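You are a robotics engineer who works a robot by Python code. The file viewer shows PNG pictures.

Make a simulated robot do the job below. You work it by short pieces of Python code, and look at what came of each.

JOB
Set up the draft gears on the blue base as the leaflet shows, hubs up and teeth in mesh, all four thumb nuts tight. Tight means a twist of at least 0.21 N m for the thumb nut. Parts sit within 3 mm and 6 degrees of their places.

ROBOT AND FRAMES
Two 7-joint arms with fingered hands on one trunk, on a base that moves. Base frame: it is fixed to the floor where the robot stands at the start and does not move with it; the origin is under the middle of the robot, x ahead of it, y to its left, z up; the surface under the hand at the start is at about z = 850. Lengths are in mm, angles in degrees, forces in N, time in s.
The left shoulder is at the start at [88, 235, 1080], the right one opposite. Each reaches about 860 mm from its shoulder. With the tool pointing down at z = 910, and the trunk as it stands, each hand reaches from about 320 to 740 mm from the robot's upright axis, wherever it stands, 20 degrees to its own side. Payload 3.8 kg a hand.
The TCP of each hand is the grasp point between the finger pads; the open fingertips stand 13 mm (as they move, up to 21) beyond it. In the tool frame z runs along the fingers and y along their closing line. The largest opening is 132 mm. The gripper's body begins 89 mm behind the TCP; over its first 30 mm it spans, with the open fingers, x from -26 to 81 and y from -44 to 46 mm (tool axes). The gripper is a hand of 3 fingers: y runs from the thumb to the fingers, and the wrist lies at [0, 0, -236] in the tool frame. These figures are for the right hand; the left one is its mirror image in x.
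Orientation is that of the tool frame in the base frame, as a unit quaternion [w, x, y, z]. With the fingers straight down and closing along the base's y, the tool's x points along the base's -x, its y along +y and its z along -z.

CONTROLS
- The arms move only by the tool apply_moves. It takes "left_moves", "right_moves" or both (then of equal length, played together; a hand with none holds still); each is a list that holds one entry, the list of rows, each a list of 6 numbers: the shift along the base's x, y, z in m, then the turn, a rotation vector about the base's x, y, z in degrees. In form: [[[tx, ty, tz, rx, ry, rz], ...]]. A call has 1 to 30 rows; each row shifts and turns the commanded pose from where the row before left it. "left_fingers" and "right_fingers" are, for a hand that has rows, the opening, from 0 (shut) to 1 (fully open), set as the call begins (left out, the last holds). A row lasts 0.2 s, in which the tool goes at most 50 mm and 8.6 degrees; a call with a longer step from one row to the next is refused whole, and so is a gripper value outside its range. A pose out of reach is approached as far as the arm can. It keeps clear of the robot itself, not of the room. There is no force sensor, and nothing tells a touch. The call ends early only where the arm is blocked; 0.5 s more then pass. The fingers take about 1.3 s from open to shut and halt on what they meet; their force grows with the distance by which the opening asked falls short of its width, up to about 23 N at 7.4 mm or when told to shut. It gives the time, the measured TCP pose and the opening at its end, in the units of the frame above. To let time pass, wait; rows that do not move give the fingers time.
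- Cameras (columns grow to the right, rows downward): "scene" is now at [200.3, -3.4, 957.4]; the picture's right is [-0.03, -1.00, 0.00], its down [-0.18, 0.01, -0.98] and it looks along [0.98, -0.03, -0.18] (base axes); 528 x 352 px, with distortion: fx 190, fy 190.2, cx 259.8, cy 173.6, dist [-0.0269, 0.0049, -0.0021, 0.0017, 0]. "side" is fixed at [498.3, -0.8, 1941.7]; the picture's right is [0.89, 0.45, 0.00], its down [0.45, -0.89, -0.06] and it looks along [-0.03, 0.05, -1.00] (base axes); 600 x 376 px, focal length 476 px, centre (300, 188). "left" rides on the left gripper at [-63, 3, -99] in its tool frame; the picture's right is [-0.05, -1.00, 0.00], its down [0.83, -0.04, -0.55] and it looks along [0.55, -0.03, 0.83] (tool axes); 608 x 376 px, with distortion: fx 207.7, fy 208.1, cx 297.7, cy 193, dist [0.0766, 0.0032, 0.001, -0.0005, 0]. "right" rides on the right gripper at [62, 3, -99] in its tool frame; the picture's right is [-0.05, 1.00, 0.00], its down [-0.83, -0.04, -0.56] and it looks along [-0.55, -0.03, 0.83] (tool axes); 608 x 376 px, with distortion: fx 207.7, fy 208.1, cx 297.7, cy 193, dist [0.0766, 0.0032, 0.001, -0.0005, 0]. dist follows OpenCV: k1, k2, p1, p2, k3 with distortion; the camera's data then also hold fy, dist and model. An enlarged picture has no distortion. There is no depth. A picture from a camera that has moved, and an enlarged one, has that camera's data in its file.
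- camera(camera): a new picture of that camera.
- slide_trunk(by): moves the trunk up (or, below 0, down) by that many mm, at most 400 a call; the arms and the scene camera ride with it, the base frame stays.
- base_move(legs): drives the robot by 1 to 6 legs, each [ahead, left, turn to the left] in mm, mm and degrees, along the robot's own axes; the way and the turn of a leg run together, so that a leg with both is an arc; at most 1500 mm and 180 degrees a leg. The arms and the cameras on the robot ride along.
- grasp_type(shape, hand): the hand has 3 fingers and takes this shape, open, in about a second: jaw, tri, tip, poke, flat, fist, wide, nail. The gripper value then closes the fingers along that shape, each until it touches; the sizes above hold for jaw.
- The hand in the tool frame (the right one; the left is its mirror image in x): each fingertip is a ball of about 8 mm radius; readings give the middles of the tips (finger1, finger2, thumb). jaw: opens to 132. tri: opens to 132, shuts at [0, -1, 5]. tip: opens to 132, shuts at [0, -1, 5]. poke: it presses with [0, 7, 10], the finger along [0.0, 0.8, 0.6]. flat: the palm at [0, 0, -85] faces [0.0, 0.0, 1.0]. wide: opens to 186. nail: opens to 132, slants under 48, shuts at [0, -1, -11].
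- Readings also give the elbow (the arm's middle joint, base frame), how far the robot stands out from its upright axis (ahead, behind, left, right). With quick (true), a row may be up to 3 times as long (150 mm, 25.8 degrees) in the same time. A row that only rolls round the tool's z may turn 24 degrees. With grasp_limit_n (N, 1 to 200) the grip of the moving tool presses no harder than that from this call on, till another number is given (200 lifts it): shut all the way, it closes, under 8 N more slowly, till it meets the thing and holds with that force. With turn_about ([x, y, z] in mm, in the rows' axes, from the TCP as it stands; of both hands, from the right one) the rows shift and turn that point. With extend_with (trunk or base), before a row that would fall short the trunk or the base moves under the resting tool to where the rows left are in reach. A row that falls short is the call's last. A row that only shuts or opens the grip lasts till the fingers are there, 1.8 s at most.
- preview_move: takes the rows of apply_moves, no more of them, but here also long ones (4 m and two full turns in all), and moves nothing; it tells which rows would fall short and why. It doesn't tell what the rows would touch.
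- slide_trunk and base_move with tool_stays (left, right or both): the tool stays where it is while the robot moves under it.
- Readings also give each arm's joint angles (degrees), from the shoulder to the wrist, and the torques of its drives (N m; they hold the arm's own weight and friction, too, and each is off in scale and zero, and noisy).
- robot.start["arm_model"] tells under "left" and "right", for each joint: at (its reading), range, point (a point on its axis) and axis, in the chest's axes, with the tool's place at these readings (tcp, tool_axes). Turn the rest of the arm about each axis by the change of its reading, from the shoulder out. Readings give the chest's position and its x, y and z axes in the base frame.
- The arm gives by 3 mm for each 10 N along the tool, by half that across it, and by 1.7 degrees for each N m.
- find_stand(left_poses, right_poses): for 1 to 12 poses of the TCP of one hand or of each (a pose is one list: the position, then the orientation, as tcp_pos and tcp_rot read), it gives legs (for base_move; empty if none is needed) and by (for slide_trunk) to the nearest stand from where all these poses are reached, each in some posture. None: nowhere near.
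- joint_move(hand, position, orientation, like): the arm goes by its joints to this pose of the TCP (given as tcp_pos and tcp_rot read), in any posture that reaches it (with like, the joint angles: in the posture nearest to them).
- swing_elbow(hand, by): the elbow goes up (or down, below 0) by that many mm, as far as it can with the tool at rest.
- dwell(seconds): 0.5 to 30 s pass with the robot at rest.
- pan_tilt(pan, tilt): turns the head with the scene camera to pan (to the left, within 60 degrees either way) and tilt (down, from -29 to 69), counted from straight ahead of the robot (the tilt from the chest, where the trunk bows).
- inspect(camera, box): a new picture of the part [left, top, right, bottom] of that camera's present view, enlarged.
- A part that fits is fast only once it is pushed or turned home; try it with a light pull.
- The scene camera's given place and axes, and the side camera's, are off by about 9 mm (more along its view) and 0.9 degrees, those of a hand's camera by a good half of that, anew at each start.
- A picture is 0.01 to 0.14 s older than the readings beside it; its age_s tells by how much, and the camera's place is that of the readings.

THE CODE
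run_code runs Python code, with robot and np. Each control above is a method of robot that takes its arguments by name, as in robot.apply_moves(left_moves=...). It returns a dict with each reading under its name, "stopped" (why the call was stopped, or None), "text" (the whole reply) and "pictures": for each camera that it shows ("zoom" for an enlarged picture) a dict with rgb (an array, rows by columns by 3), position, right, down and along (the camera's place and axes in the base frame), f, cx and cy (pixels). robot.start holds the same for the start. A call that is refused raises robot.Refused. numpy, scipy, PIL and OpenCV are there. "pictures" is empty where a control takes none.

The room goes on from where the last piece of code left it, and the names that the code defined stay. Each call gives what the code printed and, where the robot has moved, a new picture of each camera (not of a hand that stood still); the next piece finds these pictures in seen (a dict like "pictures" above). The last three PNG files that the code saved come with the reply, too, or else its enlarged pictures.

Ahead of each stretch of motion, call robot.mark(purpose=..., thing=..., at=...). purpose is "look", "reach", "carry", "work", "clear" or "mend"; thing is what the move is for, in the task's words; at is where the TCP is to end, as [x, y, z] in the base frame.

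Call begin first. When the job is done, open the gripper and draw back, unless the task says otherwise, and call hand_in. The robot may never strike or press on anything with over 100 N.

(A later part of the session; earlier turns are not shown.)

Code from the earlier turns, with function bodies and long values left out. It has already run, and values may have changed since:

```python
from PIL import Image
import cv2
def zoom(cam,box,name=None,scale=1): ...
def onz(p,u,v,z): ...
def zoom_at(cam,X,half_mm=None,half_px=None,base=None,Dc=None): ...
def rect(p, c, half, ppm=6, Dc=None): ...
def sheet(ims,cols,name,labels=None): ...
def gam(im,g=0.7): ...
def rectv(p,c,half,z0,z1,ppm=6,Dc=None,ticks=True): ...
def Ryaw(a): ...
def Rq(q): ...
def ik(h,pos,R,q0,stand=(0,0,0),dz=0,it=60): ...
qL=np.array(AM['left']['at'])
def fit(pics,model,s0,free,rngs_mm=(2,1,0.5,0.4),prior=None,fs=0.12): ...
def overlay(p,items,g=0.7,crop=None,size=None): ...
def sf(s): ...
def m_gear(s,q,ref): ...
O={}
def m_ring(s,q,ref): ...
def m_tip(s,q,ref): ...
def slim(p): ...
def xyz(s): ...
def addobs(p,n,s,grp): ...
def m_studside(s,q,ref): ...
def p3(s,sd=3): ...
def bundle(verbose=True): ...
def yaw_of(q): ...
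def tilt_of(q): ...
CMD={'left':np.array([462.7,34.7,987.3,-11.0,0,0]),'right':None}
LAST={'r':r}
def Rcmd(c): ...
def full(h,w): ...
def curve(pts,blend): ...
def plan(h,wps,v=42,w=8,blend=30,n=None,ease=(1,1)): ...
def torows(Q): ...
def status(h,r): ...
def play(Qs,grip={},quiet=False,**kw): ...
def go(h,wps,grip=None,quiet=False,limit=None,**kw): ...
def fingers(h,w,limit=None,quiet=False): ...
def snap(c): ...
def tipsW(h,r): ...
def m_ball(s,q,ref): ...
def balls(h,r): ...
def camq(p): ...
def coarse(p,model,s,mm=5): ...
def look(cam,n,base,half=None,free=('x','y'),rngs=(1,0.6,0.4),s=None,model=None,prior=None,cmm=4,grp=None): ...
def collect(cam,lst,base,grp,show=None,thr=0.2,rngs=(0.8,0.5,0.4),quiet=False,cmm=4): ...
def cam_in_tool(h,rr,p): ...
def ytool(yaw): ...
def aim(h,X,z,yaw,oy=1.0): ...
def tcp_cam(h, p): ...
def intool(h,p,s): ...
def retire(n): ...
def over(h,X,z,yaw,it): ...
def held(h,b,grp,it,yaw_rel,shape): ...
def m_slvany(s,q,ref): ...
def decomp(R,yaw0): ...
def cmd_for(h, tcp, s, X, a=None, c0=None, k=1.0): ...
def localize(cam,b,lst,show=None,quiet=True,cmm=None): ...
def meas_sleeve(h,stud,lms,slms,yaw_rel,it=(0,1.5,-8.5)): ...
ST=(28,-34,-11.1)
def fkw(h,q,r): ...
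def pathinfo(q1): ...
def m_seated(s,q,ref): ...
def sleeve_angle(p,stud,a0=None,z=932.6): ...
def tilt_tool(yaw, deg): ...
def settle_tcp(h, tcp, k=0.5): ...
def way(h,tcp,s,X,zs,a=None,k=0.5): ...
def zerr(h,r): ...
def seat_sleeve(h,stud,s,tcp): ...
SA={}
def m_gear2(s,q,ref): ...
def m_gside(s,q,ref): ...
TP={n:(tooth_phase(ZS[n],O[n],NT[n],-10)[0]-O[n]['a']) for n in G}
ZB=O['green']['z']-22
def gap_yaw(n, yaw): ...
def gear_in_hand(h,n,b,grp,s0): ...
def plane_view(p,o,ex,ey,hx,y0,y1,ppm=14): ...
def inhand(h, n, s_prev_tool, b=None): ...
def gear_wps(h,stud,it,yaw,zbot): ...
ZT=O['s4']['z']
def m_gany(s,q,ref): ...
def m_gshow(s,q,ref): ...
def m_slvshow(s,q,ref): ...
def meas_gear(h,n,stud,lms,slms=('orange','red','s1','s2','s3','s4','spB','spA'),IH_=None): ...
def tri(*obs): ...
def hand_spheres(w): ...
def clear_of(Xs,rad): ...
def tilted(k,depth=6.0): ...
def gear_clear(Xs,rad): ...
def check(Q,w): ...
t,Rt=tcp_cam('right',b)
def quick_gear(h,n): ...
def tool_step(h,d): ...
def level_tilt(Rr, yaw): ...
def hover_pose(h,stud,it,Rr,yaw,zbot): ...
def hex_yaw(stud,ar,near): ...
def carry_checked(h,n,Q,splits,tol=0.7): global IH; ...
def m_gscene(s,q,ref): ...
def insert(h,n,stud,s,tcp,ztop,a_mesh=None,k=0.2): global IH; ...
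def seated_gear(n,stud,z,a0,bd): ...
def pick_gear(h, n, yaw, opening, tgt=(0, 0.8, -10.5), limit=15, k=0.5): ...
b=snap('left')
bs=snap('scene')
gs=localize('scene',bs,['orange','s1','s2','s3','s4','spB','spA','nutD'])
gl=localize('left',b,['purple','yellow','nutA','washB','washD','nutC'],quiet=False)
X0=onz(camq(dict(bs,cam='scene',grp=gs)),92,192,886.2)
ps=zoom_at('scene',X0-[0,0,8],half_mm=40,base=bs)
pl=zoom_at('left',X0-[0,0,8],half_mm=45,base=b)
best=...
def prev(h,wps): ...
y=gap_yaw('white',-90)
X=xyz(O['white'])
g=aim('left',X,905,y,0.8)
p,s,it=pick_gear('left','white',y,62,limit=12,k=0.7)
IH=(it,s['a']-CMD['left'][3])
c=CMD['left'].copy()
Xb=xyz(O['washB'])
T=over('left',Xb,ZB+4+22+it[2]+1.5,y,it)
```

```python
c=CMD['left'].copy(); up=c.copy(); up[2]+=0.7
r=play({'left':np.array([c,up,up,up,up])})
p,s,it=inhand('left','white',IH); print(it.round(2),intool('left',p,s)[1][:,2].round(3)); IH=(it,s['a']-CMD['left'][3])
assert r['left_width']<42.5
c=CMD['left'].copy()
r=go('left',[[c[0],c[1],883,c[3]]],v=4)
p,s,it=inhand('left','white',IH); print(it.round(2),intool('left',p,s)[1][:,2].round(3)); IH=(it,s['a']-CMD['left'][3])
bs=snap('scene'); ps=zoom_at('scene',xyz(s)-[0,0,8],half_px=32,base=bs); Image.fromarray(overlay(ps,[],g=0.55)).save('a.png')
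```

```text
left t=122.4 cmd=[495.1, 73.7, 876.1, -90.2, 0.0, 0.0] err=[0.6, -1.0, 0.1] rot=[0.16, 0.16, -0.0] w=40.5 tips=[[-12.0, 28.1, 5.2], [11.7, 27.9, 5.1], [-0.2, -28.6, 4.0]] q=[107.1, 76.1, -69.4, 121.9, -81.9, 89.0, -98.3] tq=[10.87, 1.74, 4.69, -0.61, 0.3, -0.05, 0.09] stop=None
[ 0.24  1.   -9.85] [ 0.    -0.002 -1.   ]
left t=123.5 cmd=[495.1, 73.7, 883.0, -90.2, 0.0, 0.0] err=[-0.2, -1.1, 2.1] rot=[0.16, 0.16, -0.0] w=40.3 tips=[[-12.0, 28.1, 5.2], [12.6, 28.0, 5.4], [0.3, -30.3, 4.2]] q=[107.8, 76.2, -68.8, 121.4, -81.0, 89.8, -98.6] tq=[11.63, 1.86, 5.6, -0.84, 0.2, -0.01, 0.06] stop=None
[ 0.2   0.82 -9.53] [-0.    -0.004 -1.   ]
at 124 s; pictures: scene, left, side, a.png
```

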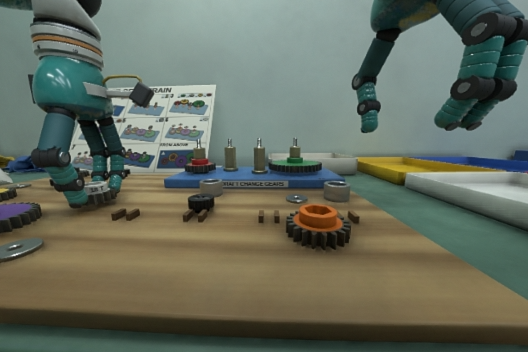

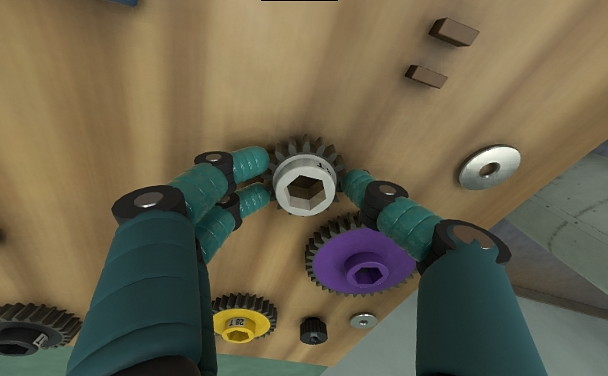

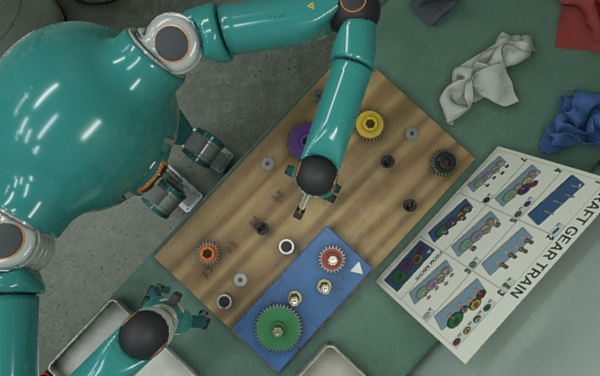

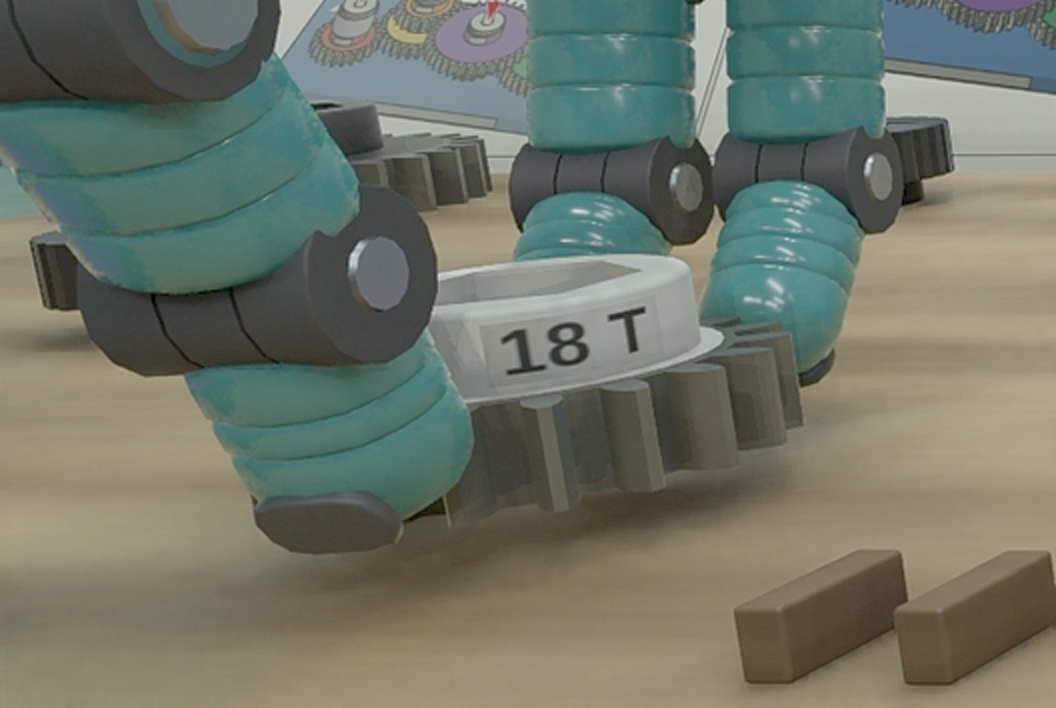

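```python
T=over('left',Xb,883,y,it)
Q=plan('left',[[440,64,883.3,y],T],v=12,blend=25)
r=carry_checked('left','white',Q,[],tol=1.0); print(status('left',r))
b=snap('left'); gl=localize('left',b,['purple','yellow','nutA','washD','nutD','spA','nutB']); b['grp']=gl
t,Rt=tcp_cam('left',b); Xg=t+Rt@IH[0]; print('gear-washer',(Xg-Xb-[0,0,22]).round(2))
bs=snap('scene'); ps=zoom_at('scene',Xg-[0,0,14],half_px=50,base=bs); Image.fromarray(overlay(ps,[],g=0.55)).save('a.png')
```

```text
[385.  69. 883. -90.   0.   0.] w 32.6 [ -1.6    0.61 -10.72] 138.1 57
Traceback (most recent call last):
  File "code81", line 4, in <module>
    r=carry_checked('left','white',Q,[],tol=1.0); print(status('left',r))
  File "code69", line 15, in carry_checked
    if it[2]-z0>tol or s['inl']<60: raise RuntimeError('slipping')
                                    ^^^^^^^^^^^^^^^^^^^^^^^^^^^^^^
RuntimeError: slipping
at 126 s; pictures: scene, left, side, 811_zoom.png
```

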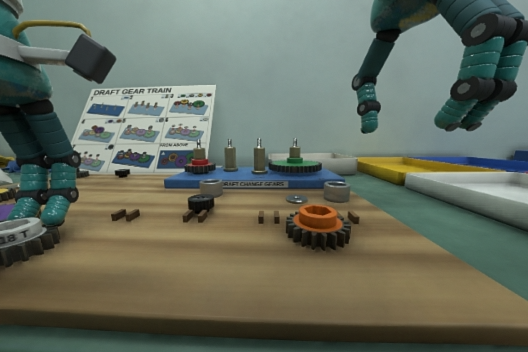

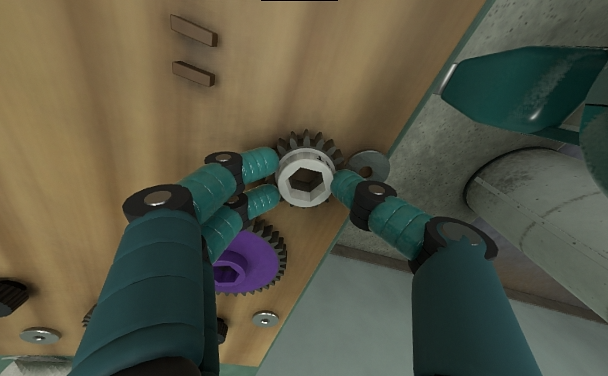

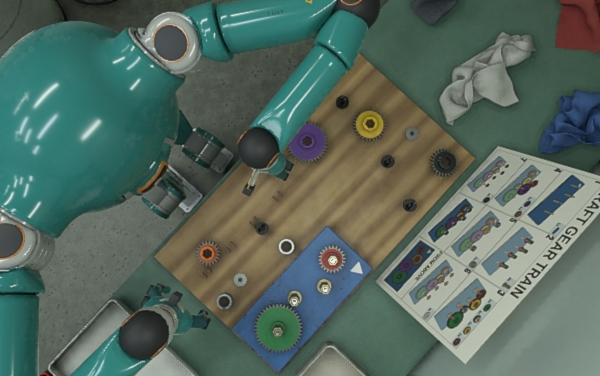

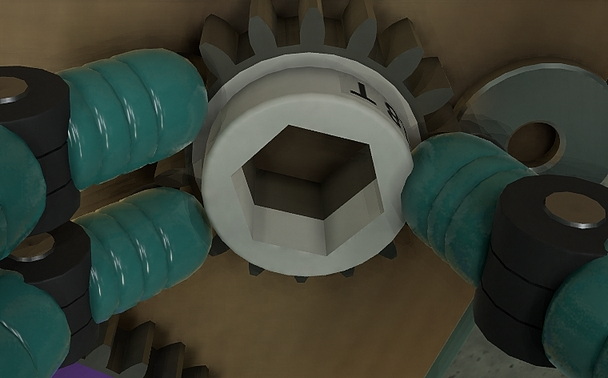

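```python
r=LAST['r']; print(status('left',r))
b=snap('left'); gl=localize('left',b,['purple','yellow','nutA','washD','nutD','spA','nutB','washA']); b['grp']=gl
t,Rt=tcp_cam('left',b); print('tcp',t.round(1))
s0=dict(O['white'],x=t[0],y=t[1],z=886.5,a=47.); p,sw=gear_in_hand('left','white',b,gl,s0); print(sf(sw))
Xw=onz(camq(dict(b,cam='left')),368,166,868.2); pw=zoom_at('left',Xw,half_mm=36,base=b); pw['grp']=gl
s=coarse(pw,m_ring,dict(O['washB'],x=Xw[0],y=Xw[1],z=868.2),4); swash=fit([pw],m_ring,s,['x','y'],(1,0.6,0.4)); print(sf(swash))
Image.fromarray(overlay(pw,[(m_ring,swash),(m_gear,sw)],g=0.55)).save('a.png')
pw['cam']='left'; Image.fromarray(gam(rect(dict(pw,**{k:camq(pw)[k] for k in('position','right','down','along')}),[swash['x'],swash['y'],ZB],40,8,Dc=np.zeros(6)),0.55)).save('b.png')
bs=snap('scene'); zoom('scene',[0,180,110,290],'c.png',1.6)
```

```text
left t=126.1 cmd=[384.9, 68.5, 883.3, -90.2, 0.0, 0.0] err=[1.9, 0.6, 1.2] rot=[0.0, 0.0, 0.16] w=32.6 tips=[[-12.0, 23.0, 4.2], [11.5, 21.9, 5.2], [0.5, -22.5, 2.6]] q=[109.2, 77.3, -66.4, 142.8, -78.4, 87.9, -78.0] tq=[7.26, 1.64, 3.26, 0.29, 0.65, -0.1, 0.12] stop=None
L46 [-0.08  1.48 -0.06 -0.05  0.01 -0.04] {'purple': 0.06, 'washD': 0.05, 'washA': 0.0}
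tcp [386.7  69.9 884.7]
{'x': 386.97, 'y': 69.97, 'z': 886.1, 'a': 47.61, 'af': 20.6, 'rd': 18.12, 'hh': 10.0, 'rms': 0.02, 'n': 84.0, 'inl': 84.0, 'rh': 16.0, 'tx': 0.12, 'ty': 0.16}
{'x': 349.12, 'y': 69.8, 'z': 868.2, 'ri': 5.05, 'ro': 14.45, 'rms': 0.31, 'n': 41.0, 'inl': 24.0}
at 126 s; pictures: a.png, b.png, c.png
```

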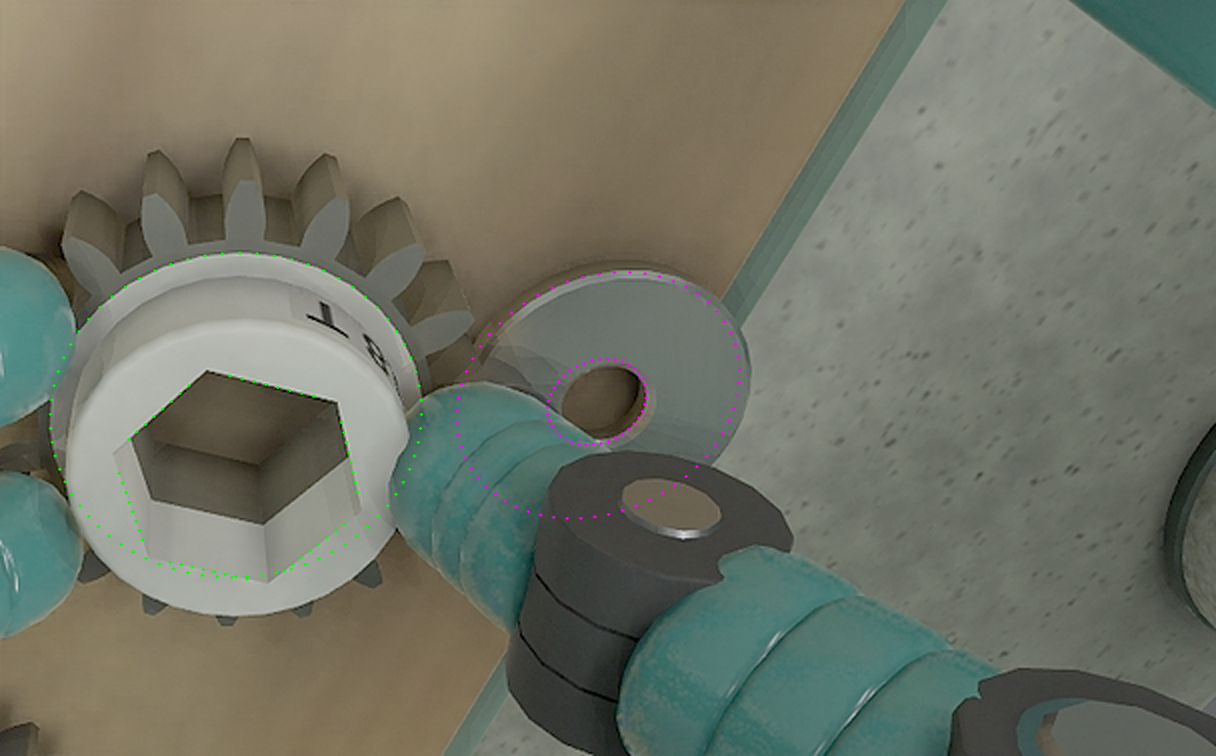

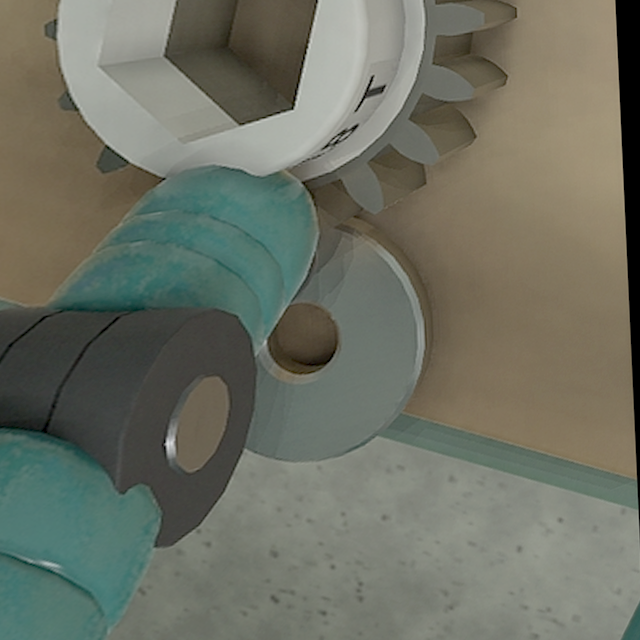

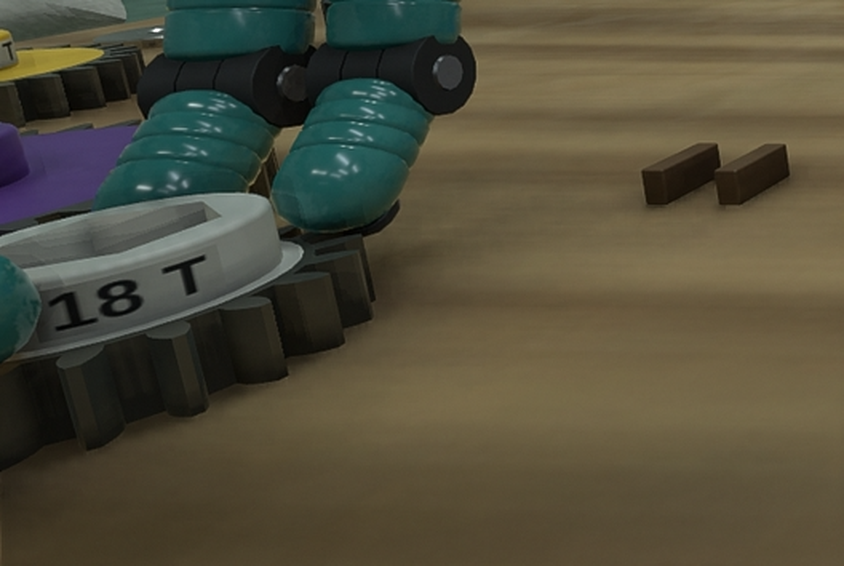

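```python
retire('washB'); O['washB']=dict(O['washB'],x=348.0,y=69.3)
def rectq(p,c,half,ppm=8,g=0.6):
    q=camq(p); pp=dict(p,**{k:q[k] for k in('position','right','down','along')}); im=gam(rect(pp,c,half,ppm,Dc=np.zeros(6)),g); n=im.shape[0]
    for t in range(-int(half//10*10),int(half)+1,10):
        u=int((t+half)*ppm); cv2.line(im,(u,0),(u,8),(255,255,0),1); cv2.line(im,(0,u),(8,u),(255,255,0),1)
    cv2.drawMarker(im,(n//2,n//2),(255,0,255),cv2.MARKER_CROSS,12,1); return im
bd=snap('side'); Cb=np.array([437,14,ZB+7.5])
pb=zoom_at('left',Cb,half_mm=25,base=b); pb['grp']=gl
pc=zoom_at('scene',Cb,half_px=30,base=bs); gs=localize('scene',bs,['orange','s1','s2','s3','s4','spB','spA','nutD']); pc['grp']=gs
pd=zoom_at('side',Cb,half_mm=30,base=bd)
sheet([rectq(pb,Cb,22,11),rectq(pd,Cb,22,11),rectv(pc,Cb,22,850,894,11)],3,'a.png')
```

```text
C47 [ 0.11  0.22  0.2   0.03  0.02 -0.05] {'orange': 0.07, 's2': 0.07, 'spB': 0.05, 'spA': 0.07, 'nutD': 0.05}
at 126 s; pictures: a.png
```

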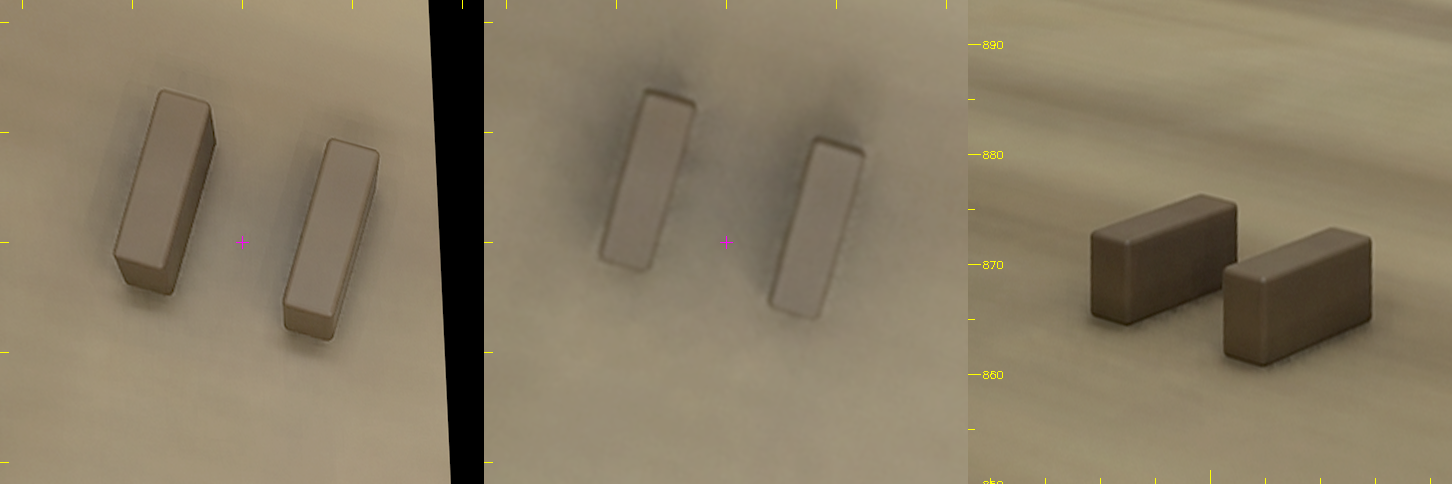

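```python
RIB=np.array([440.4,13.5,ZB+8])
robot.mark(purpose='mend',thing='white gear',at=[440,13,886])
r=go('left',[[412,41,884.0,-72]],v=10)
b=snap('left'); t,Rt=tcp_cam('left',b); p,s=gear_in_hand('left','white',b,None,dict(sw,x=t[0],y=t[1],z=886.2,a=sw['a']+18)); it,Rr=intool('left',p,s); print(sf(s),it.round(2))
IH=(it,s['a']-CMD['left'][3])
c=CMD['left'].copy(); r=go('left',[[c[0],c[1],c[2]+5,c[3]]],v=2.5)
b=snap('left'); t,Rt=tcp_cam('left',b); res_=[]
for z in (886.2,890):
    p,s=gear_in_hand('left','white',b,None,dict(s,z=z,tx=0,ty=0)); res_.append((s['inl'],s))
s=max(res_,key=lambda t:t[0])[1]; it,Rr=intool('left',p,s); print(sf(s),it.round(2))
bs=snap('scene'); ps=zoom_at('scene',xyz(s)-[0,0,8],half_px=45,base=bs); Image.fromarray(overlay(ps,[],g=0.55)).save('a.png')
```

```text
left t=127.6 cmd=[412.0, 41.0, 884.0, -72.0, 0.0, 0.0] err=[0.5, 0.2, 1.3] rot=[0.32, 0.05, 0.23] w=32.6 tips=[[-12.6, 22.0, 3.9], [11.9, 21.7, 5.2], [1.1, -23.9, 3.0]] q=[111.6, 71.8, -69.3, 135.4, -79.4, 88.6, -61.3] tq=[9.99, 1.31, 4.37, -0.7, -0.19, -0.21, 0.18] stop=None
{'x': 412.2, 'y': 41.67, 'z': 885.55, 'a': 65.98, 'af': 20.6, 'rd': 18.12, 'hh': 10.0, 'rms': 0.02, 'n': 86.0, 'inl': 85.0, 'rh': 16.0, 'tx': 0.17, 'ty': 0.4} [ 0.17 -0.79 -1.34]
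left t=128.6 cmd=[412.0, 41.0, 889.0, -72.0, 0.0, 0.0] err=[0.4, 0.7, 0.7] rot=[0.16, 0.03, 0.23] w=29.8 tips=[[-11.2, 18.9, 4.6], [12.5, 19.6, 4.1], [0.3, -21.2, 2.8]] q=[112.1, 71.7, -68.8, 135.3, -78.7, 89.0, -61.3] tq=[10.79, 2.02, 5.2, -1.06, 0.18, 0.02, 0.05] stop=None
{'x': 414.99, 'y': 41.42, 'z': 888.62, 'a': 66.82, 'af': 20.6, 'rd': 18.12, 'hh': 10.0, 'rms': 0.02, 'n': 81.0, 'inl': 81.0, 'rh': 16.0, 'tx': -1.07, 'ty': 1.63} [0.02 1.44 0.16]
at 129 s; pictures: scene, left, side, a.png
```

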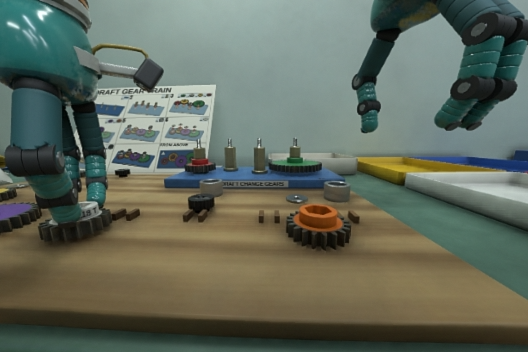

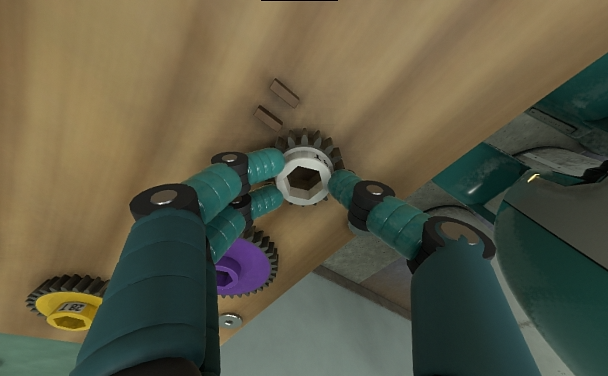

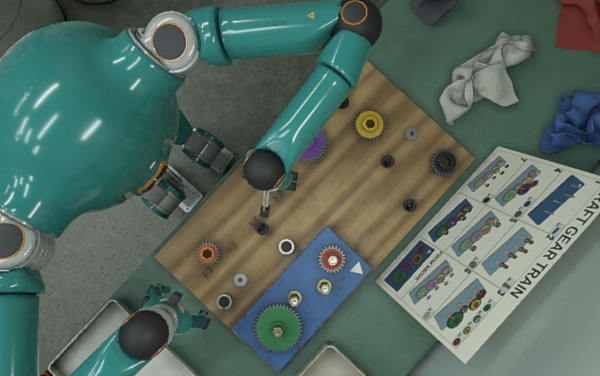

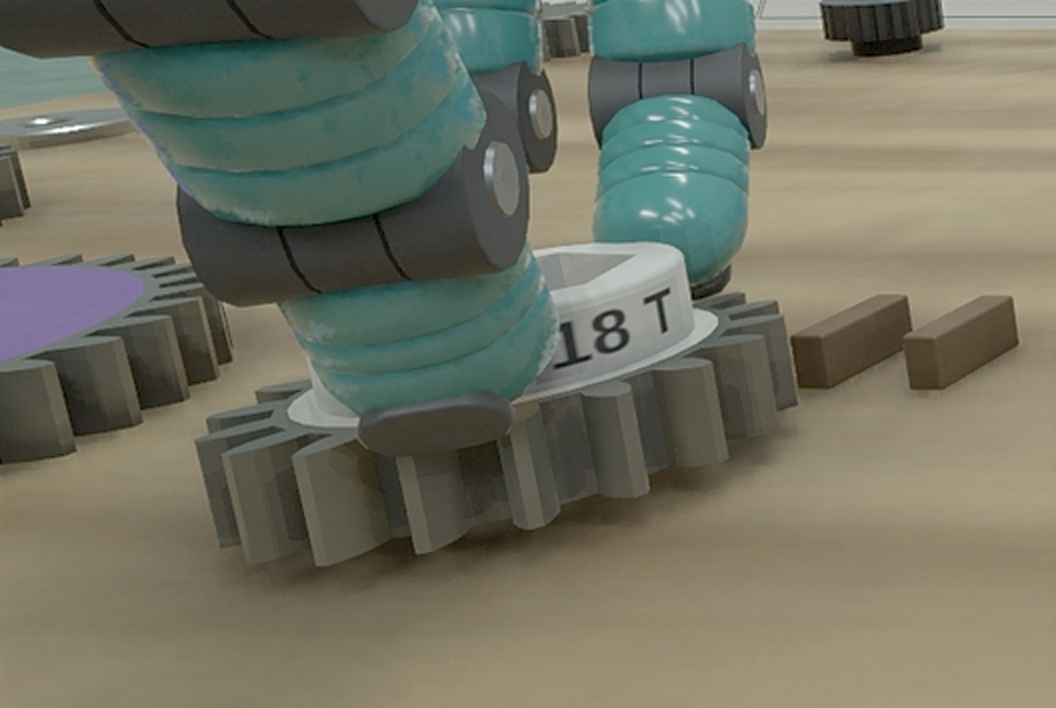

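```python
IH=(it,s['a']-CMD['left'][3]); c=CMD['left'].copy()
r=carry_checked('left','white',plan('left',[[c[0],c[1],898.5,c[3]]],v=5),[],tol=1.0)
yaw=75-IH[1]; yaw=c[3]+(yaw-c[3]+30)%60-30; T=over('left',RIB,898.0,yaw,IH[0]); print(np.round(T,1))
r=carry_checked('left','white',plan('left',[T],v=12),[],tol=1.0)
b=snap('left'); gl=localize('left',b,['purple','yellow','nutA','washD','nutD','spA','nutB','washA','s1']); b['grp']=gl
p,s,it=inhand('left','white',IH,b); p,s=gear_in_hand('left','white',b,gl,s); print(sf(s),'gear-ribs',(xyz(s)-RIB-[0,0,22]).round(2))
Image.fromarray(overlay(p,[(m_gear,s)],crop=2,size=500)).save('a.png')
```

```text
[412.  41. 898. -72.   0.   0.] w 29.6 [-0.01  1.41  0.18] 138.7 78
[439.   12.5 898.3 -63.7]
[439.  12. 898. -64.   0.   0.] w 29.6 [-0.01  1.42  0.21] 138.7 78
L48 [-0.47  0.94 -0.8  -0.1   0.03 -0.  ] {'purple': 0.01, 'yellow': 0.12, 'washD': 0.18, 'nutD': 0.02}
{'x': 440.19, 'y': 13.8, 'z': 899.51, 'a': 74.98, 'af': 20.6, 'rd': 18.12, 'hh': 10.0, 'rms': 0.02, 'n': 81.0, 'inl': 79.0, 'rh': 16.0, 'tx': -1.35, 'ty': 1.28} gear-ribs [-0.21  0.3   5.32]
at 131 s; pictures: scene, left, side, a.png
```

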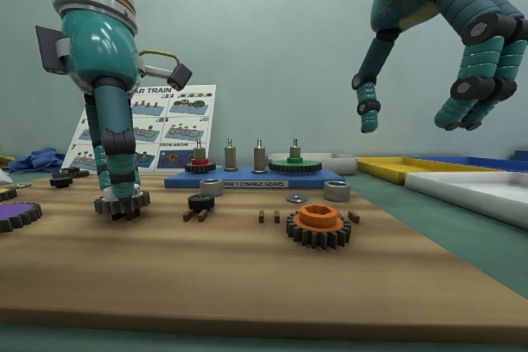

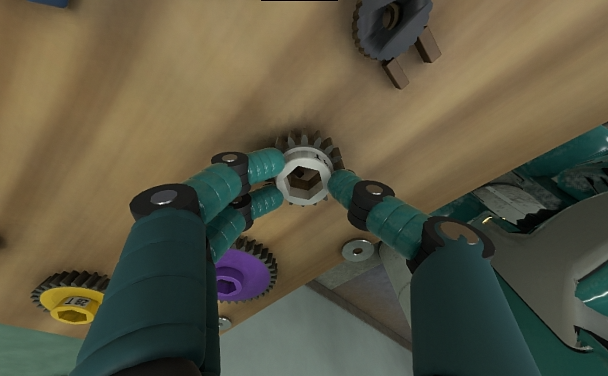

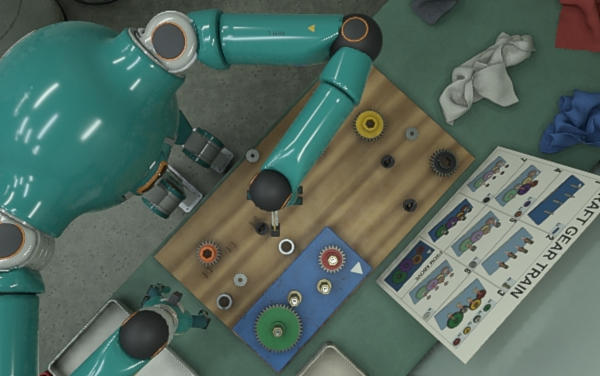

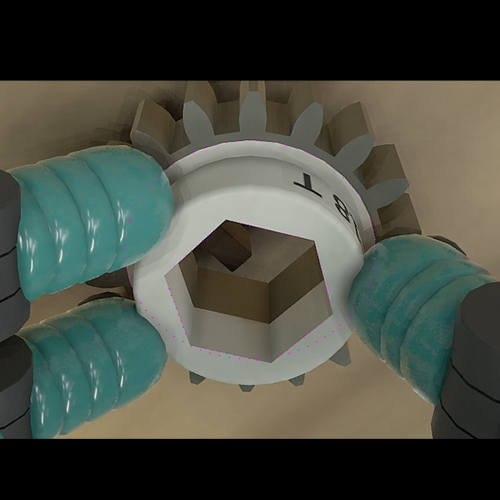

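```python
c=CMD['left'].copy(); r=go('left',[[c[0]+0.2,c[1]-0.3,c[2]-5.6,c[3]]],v=3,quiet=True)
r=fingers('left',64,limit=200,quiet=True)
b=snap('left'); p,s=gear_in_hand('left','white',b,None,dict(s,z=s['z']-5.3,tx=0,ty=0)); it,Rr=intool('left',p,s); print(sf(s),it.round(2))
assert abs(s['tx'])<2 and abs(s['ty'])<2
def regrip_down(h,n,s,it,opening,tz=-14.0,ox=0.,oy=0.8,ph_off=0.):
    O[n].update(a=s['a']); y=gap_yaw(n,CMD[h][3]-ph_off)+ph_off; c=CMD[h].copy(); X=c[:3]+Rcmd(c)@it
    r=go(h,[list(X-Ryaw(y)@[ox,oy,tz])+[y]],v=6)
    r=fingers(h,0,limit=200)
    b=snap(h); p,s=gear_in_hand(h,n,b,None,s); it,Rr=intool(h,p,s); print('shut',sf(s),it.round(2))
    Image.fromarray(overlay(p,[(m_gear,s)],crop=2,size=550)).save('a.png')
    return p,s,it
p,s,it=regrip_down('left','white',s,it,64)
bs=snap('scene'); ps=zoom_at('scene',xyz(s)-[0,0,12],half_px=42,base=bs); Image.fromarray(overlay(ps,[],g=0.55)).save('b.png')
```

```text
{'x': 440.8, 'y': 11.3, 'z': 893.96, 'a': 73.96, 'af': 20.6, 'rd': 18.12, 'hh': 10.0, 'rms': 0.02, 'n': 96.0, 'inl': 93.0, 'rh': 16.0, 'tx': -0.05, 'ty': 0.07} [ 0.07  0.87 -0.8 ]
left t=134.6 cmd=[439.3, 12.3, 879.5, -62.2, 0.0, 0.0] err=[0.3, -1.3, 1.6] rot=[-0.1, 0.06, -0.02] w=63.9 tips=[[-12.9, 39.1, 5.6], [12.4, 40.5, 4.9], [-0.3, -41.3, 3.9]] q=[111.7, 65.9, -70.4, 127.6, -81.5, 89.2, -54.0] tq=[11.38, 1.69, 5.34, -0.56, -0.08, -0.15, 0.18] stop=None
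left t=136.2 cmd=[439.3, 12.3, 879.5, -62.2, 0.0, 0.0] err=[0.4, -1.4, 1.4] rot=[-0.1, 0.06, -0.02] w=40.1 tips=[[-11.9, 29.1, 5.0], [12.1, 27.9, 5.1], [-0.5, -28.1, 4.1]] q=[111.7, 65.9, -70.4, 127.6, -81.6, 89.2, -54.0] tq=[11.31, 1.3, 5.08, -1.01, 0.04, -0.03, 0.12] stop=None
shut {'x': 442.48, 'y': 12.34, 'z': 894.42, 'a': 73.78, 'af': 20.6, 'rd': 18.12, 'hh': 10.0, 'rms': 0.03, 'n': 99.0, 'inl': 98.0, 'rh': 16.0, 'tx': 0.12, 'ty': 1.08} [ -0.56   1.92 -14.65]
at 136 s; pictures: scene, left, side, a.png, b.png
```

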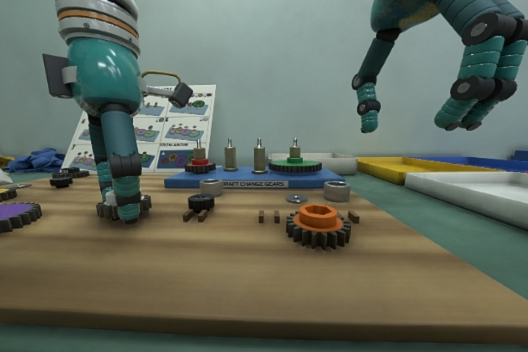

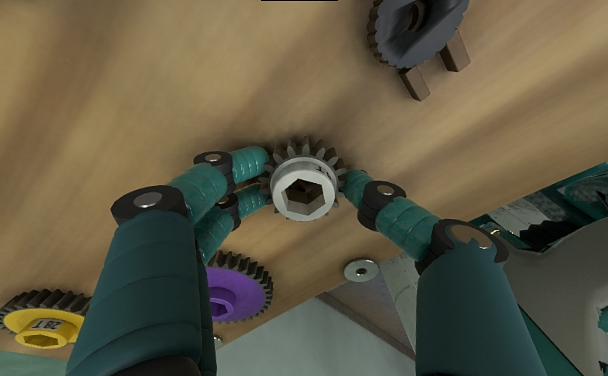

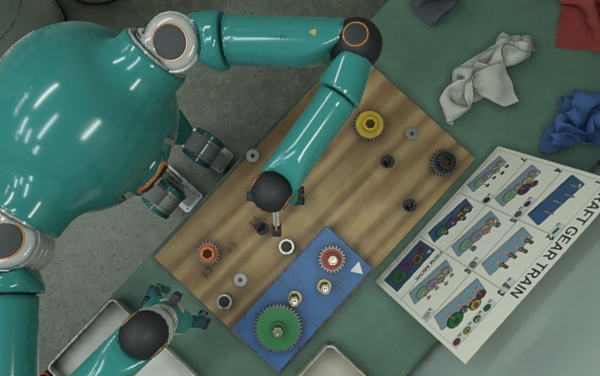

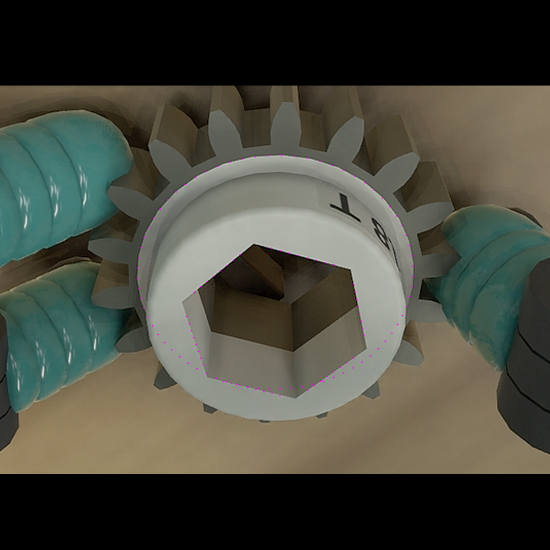

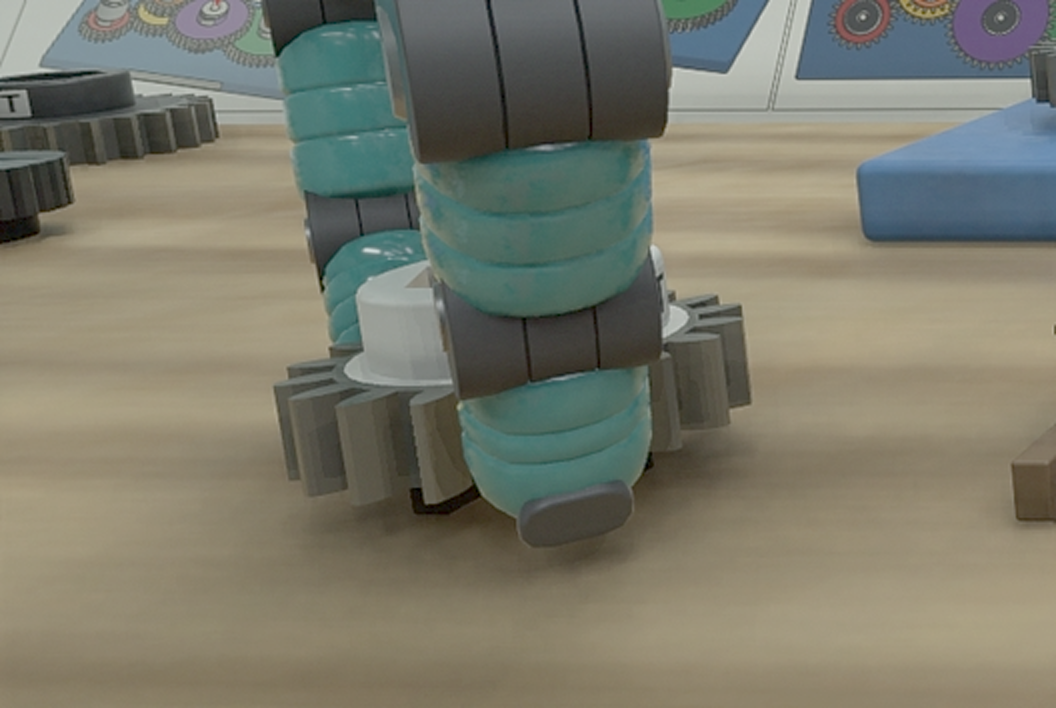

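```python
robot.mark(purpose='carry',thing='white gear',at=[575,-169,896])
IH=(it,s['a']-CMD['left'][3]); c=CMD['left'].copy()
r=carry_checked('left','white',plan('left',[[c[0],c[1],900,c[3]],[462,-15,925,-70]],v=16,blend=10),[],tol=1.5)
p,s,it=inhand('left','white',IH); Rr=intool('left',p,s)[1]; yaw=hex_yaw('s3',IH[1],-100); T1=hover_pose('left','s3',it,Rr,yaw,ZT-17+3.5); print(np.round(T1,1),Rr[:,2].round(3))
Q=plan('left',[[525,-100,968,-92],[T1[0],T1[1],968]+T1[3:],T1],v=24,blend=[40,8]); r=carry_checked('left','white',Q,[],tol=1.0); print(status('left',r))
s,tcp,p,ps=meas_gear('left','white','s3',['s1','s2','s4','spA','nutD','purple','yellow','washC','spB','orange','nutB','nutC','washA','nutA'],slms=('orange','s1','s2','s4','spB','spA','nutD'))
```

```text
[462. -15. 925. -70.   0.   0.] w 39.9 [ -0.49   1.94 -14.55] 136.7 99
[ 5.740e+02 -1.684e+02  9.432e+02 -1.035e+02 -9.000e-01 -7.000e-01] [-0.013  0.016 -1.   ]
[ 574. -168.  943. -104.   -1.   -1.] w 39.9 [ -0.41   2.   -14.55] 136.8 98
left t=140.2 cmd=[574.0, -168.4, 943.2, -103.5, -0.9, -0.7] err=[0.5, 1.0, 1.2] rot=[0.28, 0.06, 0.29] w=39.9 tips=[[-11.9, 29.1, 5.0], [12.1, 27.9, 5.1], [-0.5, -28.1, 4.1]] q=[122.8, 31.5, -70.8, 68.9, -84.5, 97.3, -117.3] tq=[17.75, 3.17, 5.47, -0.36, 0.01, -0.19, 0.2] stop=None
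L49 [ 0.34  0.62 -0.12  0.03  0.08 -0.03] {'s1': 0.04, 's2': 0.05, 'nutD': 0.06, 'purple': 0.08, 'yellow': 0.14, 'washC': 0.09, 'nutB': 0.03, 'nutC': 0.14, 'washA': 0.05, 'nutA': 0.07}
C50 [ 0.05  0.31  0.03  0.03 -0.   -0.03] {'orange': 0.09, 's2': 0.11, 'spB': 0.08, 'spA': 0.08, 'nutD': 0.07}
{'x': 576.77, 'y': -167.31, 'z': 958.01, 'a': 33.25, 'af': 20.6, 'rd': 18.12, 'hh': 10.0, 'rms': 0.03, 'n': 99.0, 'inl': 97.0, 'rh': 16.0, 'tx': 0.3, 'ty': 0.16}
bottom-sleevetop [1.05 1.54 3.99] hex diff 0.13 in tool [ -0.41   2.   -14.54] tcp-cmd [1.12 1.79 0.19]
at 140 s; pictures: scene, left, side, a.png, b.png
```

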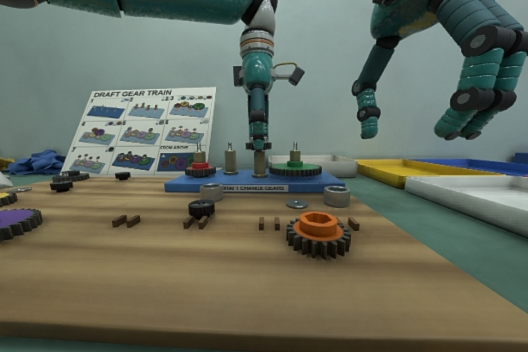

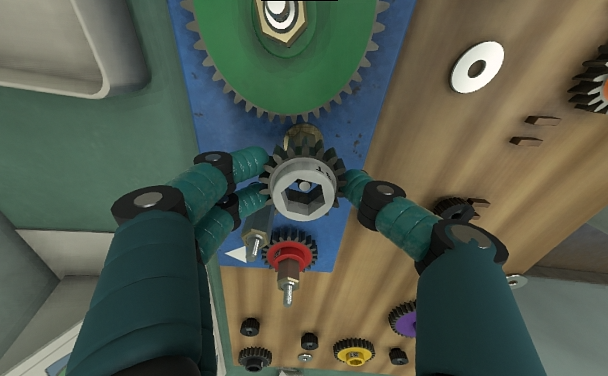

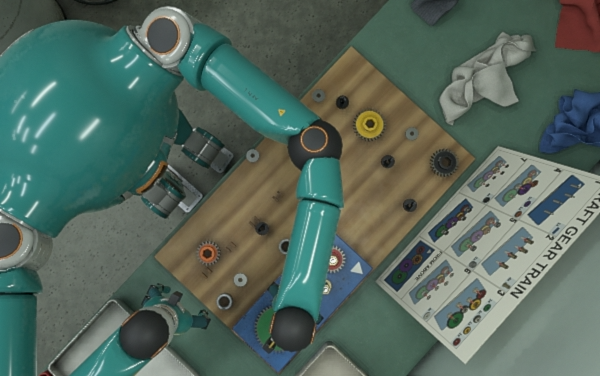

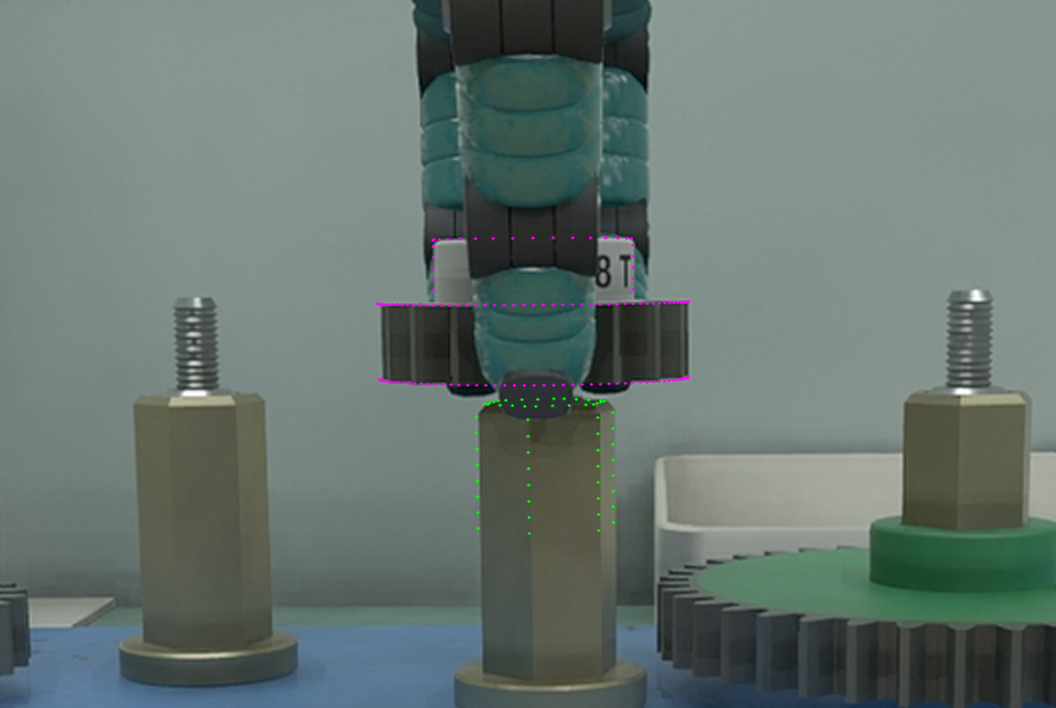

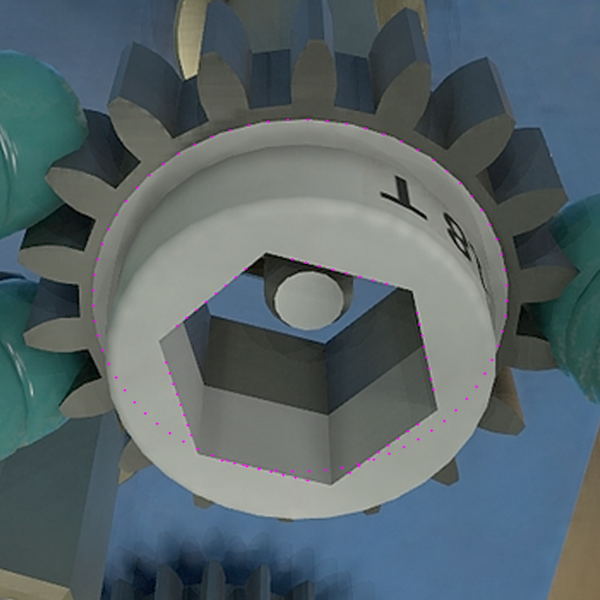

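```python
SC={'s2':np.array([622.48,-116.55,ZT]),'s3':np.array([575.41,-168.9,ZT])}
def centre(h,n,stud,s,tcp,p,k=0.2):
    global IH
    IH=(intool(h,p,s)[0],s['a']-CMD[h][3]); aT=s['a']-((s['a']-SA[stud]+30)%60-30)
    return go(h,way(h,tcp,s,SC[stud],[ZT+5+1.7],a=aT,k=k),n=2)
r=centre('left','white','s3',s,tcp,p)
LM3=['s1','s2','nutD','purple','yellow','washC','nutB','nutC','washA','nutA']
s,tcp,p,ps=meas_gear('left','white','s3',LM3,slms=('orange','s2','spB','spA','nutD')); print('vs sleeve',(xyz(s)-SC['s3']).round(2))
```

```text
left t=141.1 cmd=[572.9, -169.8, 941.1, -103.7, -1.2, -0.9] err=[0.6, -1.7, 0.4] rot=[0.03, 0.36, 0.42] w=39.9 tips=[[-11.9, 29.1, 5.0], [12.1, 27.9, 5.1], [-0.5, -28.1, 4.1]] q=[122.5, 31.4, -70.6, 69.2, -84.5, 96.8, -116.9] tq=[18.09, 2.5, 5.04, -0.66, 0.02, -0.21, 0.06] stop=None
L51 [-1.04  0.29  0.34 -0.09  0.13 -0.01] {'s1': 0.07, 's2': 0.04, 'nutD': 0.07, 'purple': 0.18, 'yellow': 0.08, 'washC': 0.13, 'nutB': 0.04, 'nutC': 0.13, 'washA': 0.04, 'nutA': 0.09}
C52 [ 0.03  0.26  0.01  0.03  0.01 -0.04] {'orange': 0.08, 's2': 0.12, 'spB': 0.09, 'spA': 0.06, 'nutD': 0.07}
{'x': 575.31, 'y': -169.71, 'z': 956.3, 'a': 33.28, 'af': 20.6, 'rd': 18.12, 'hh': 10.0, 'rms': 0.04, 'n': 100.0, 'inl': 97.0, 'rh': 16.0, 'tx': -0.28, 'ty': 0.24}
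bottom-sleevetop [-0.45 -1.09  2.28] hex diff 0.16 in tool [ -0.4    2.   -14.55] tcp-cmd [0.74 0.64 0.66]
vs sleeve [-0.1  -0.81  7.27]
at 141 s; pictures: scene, side, a.png, b.png
```

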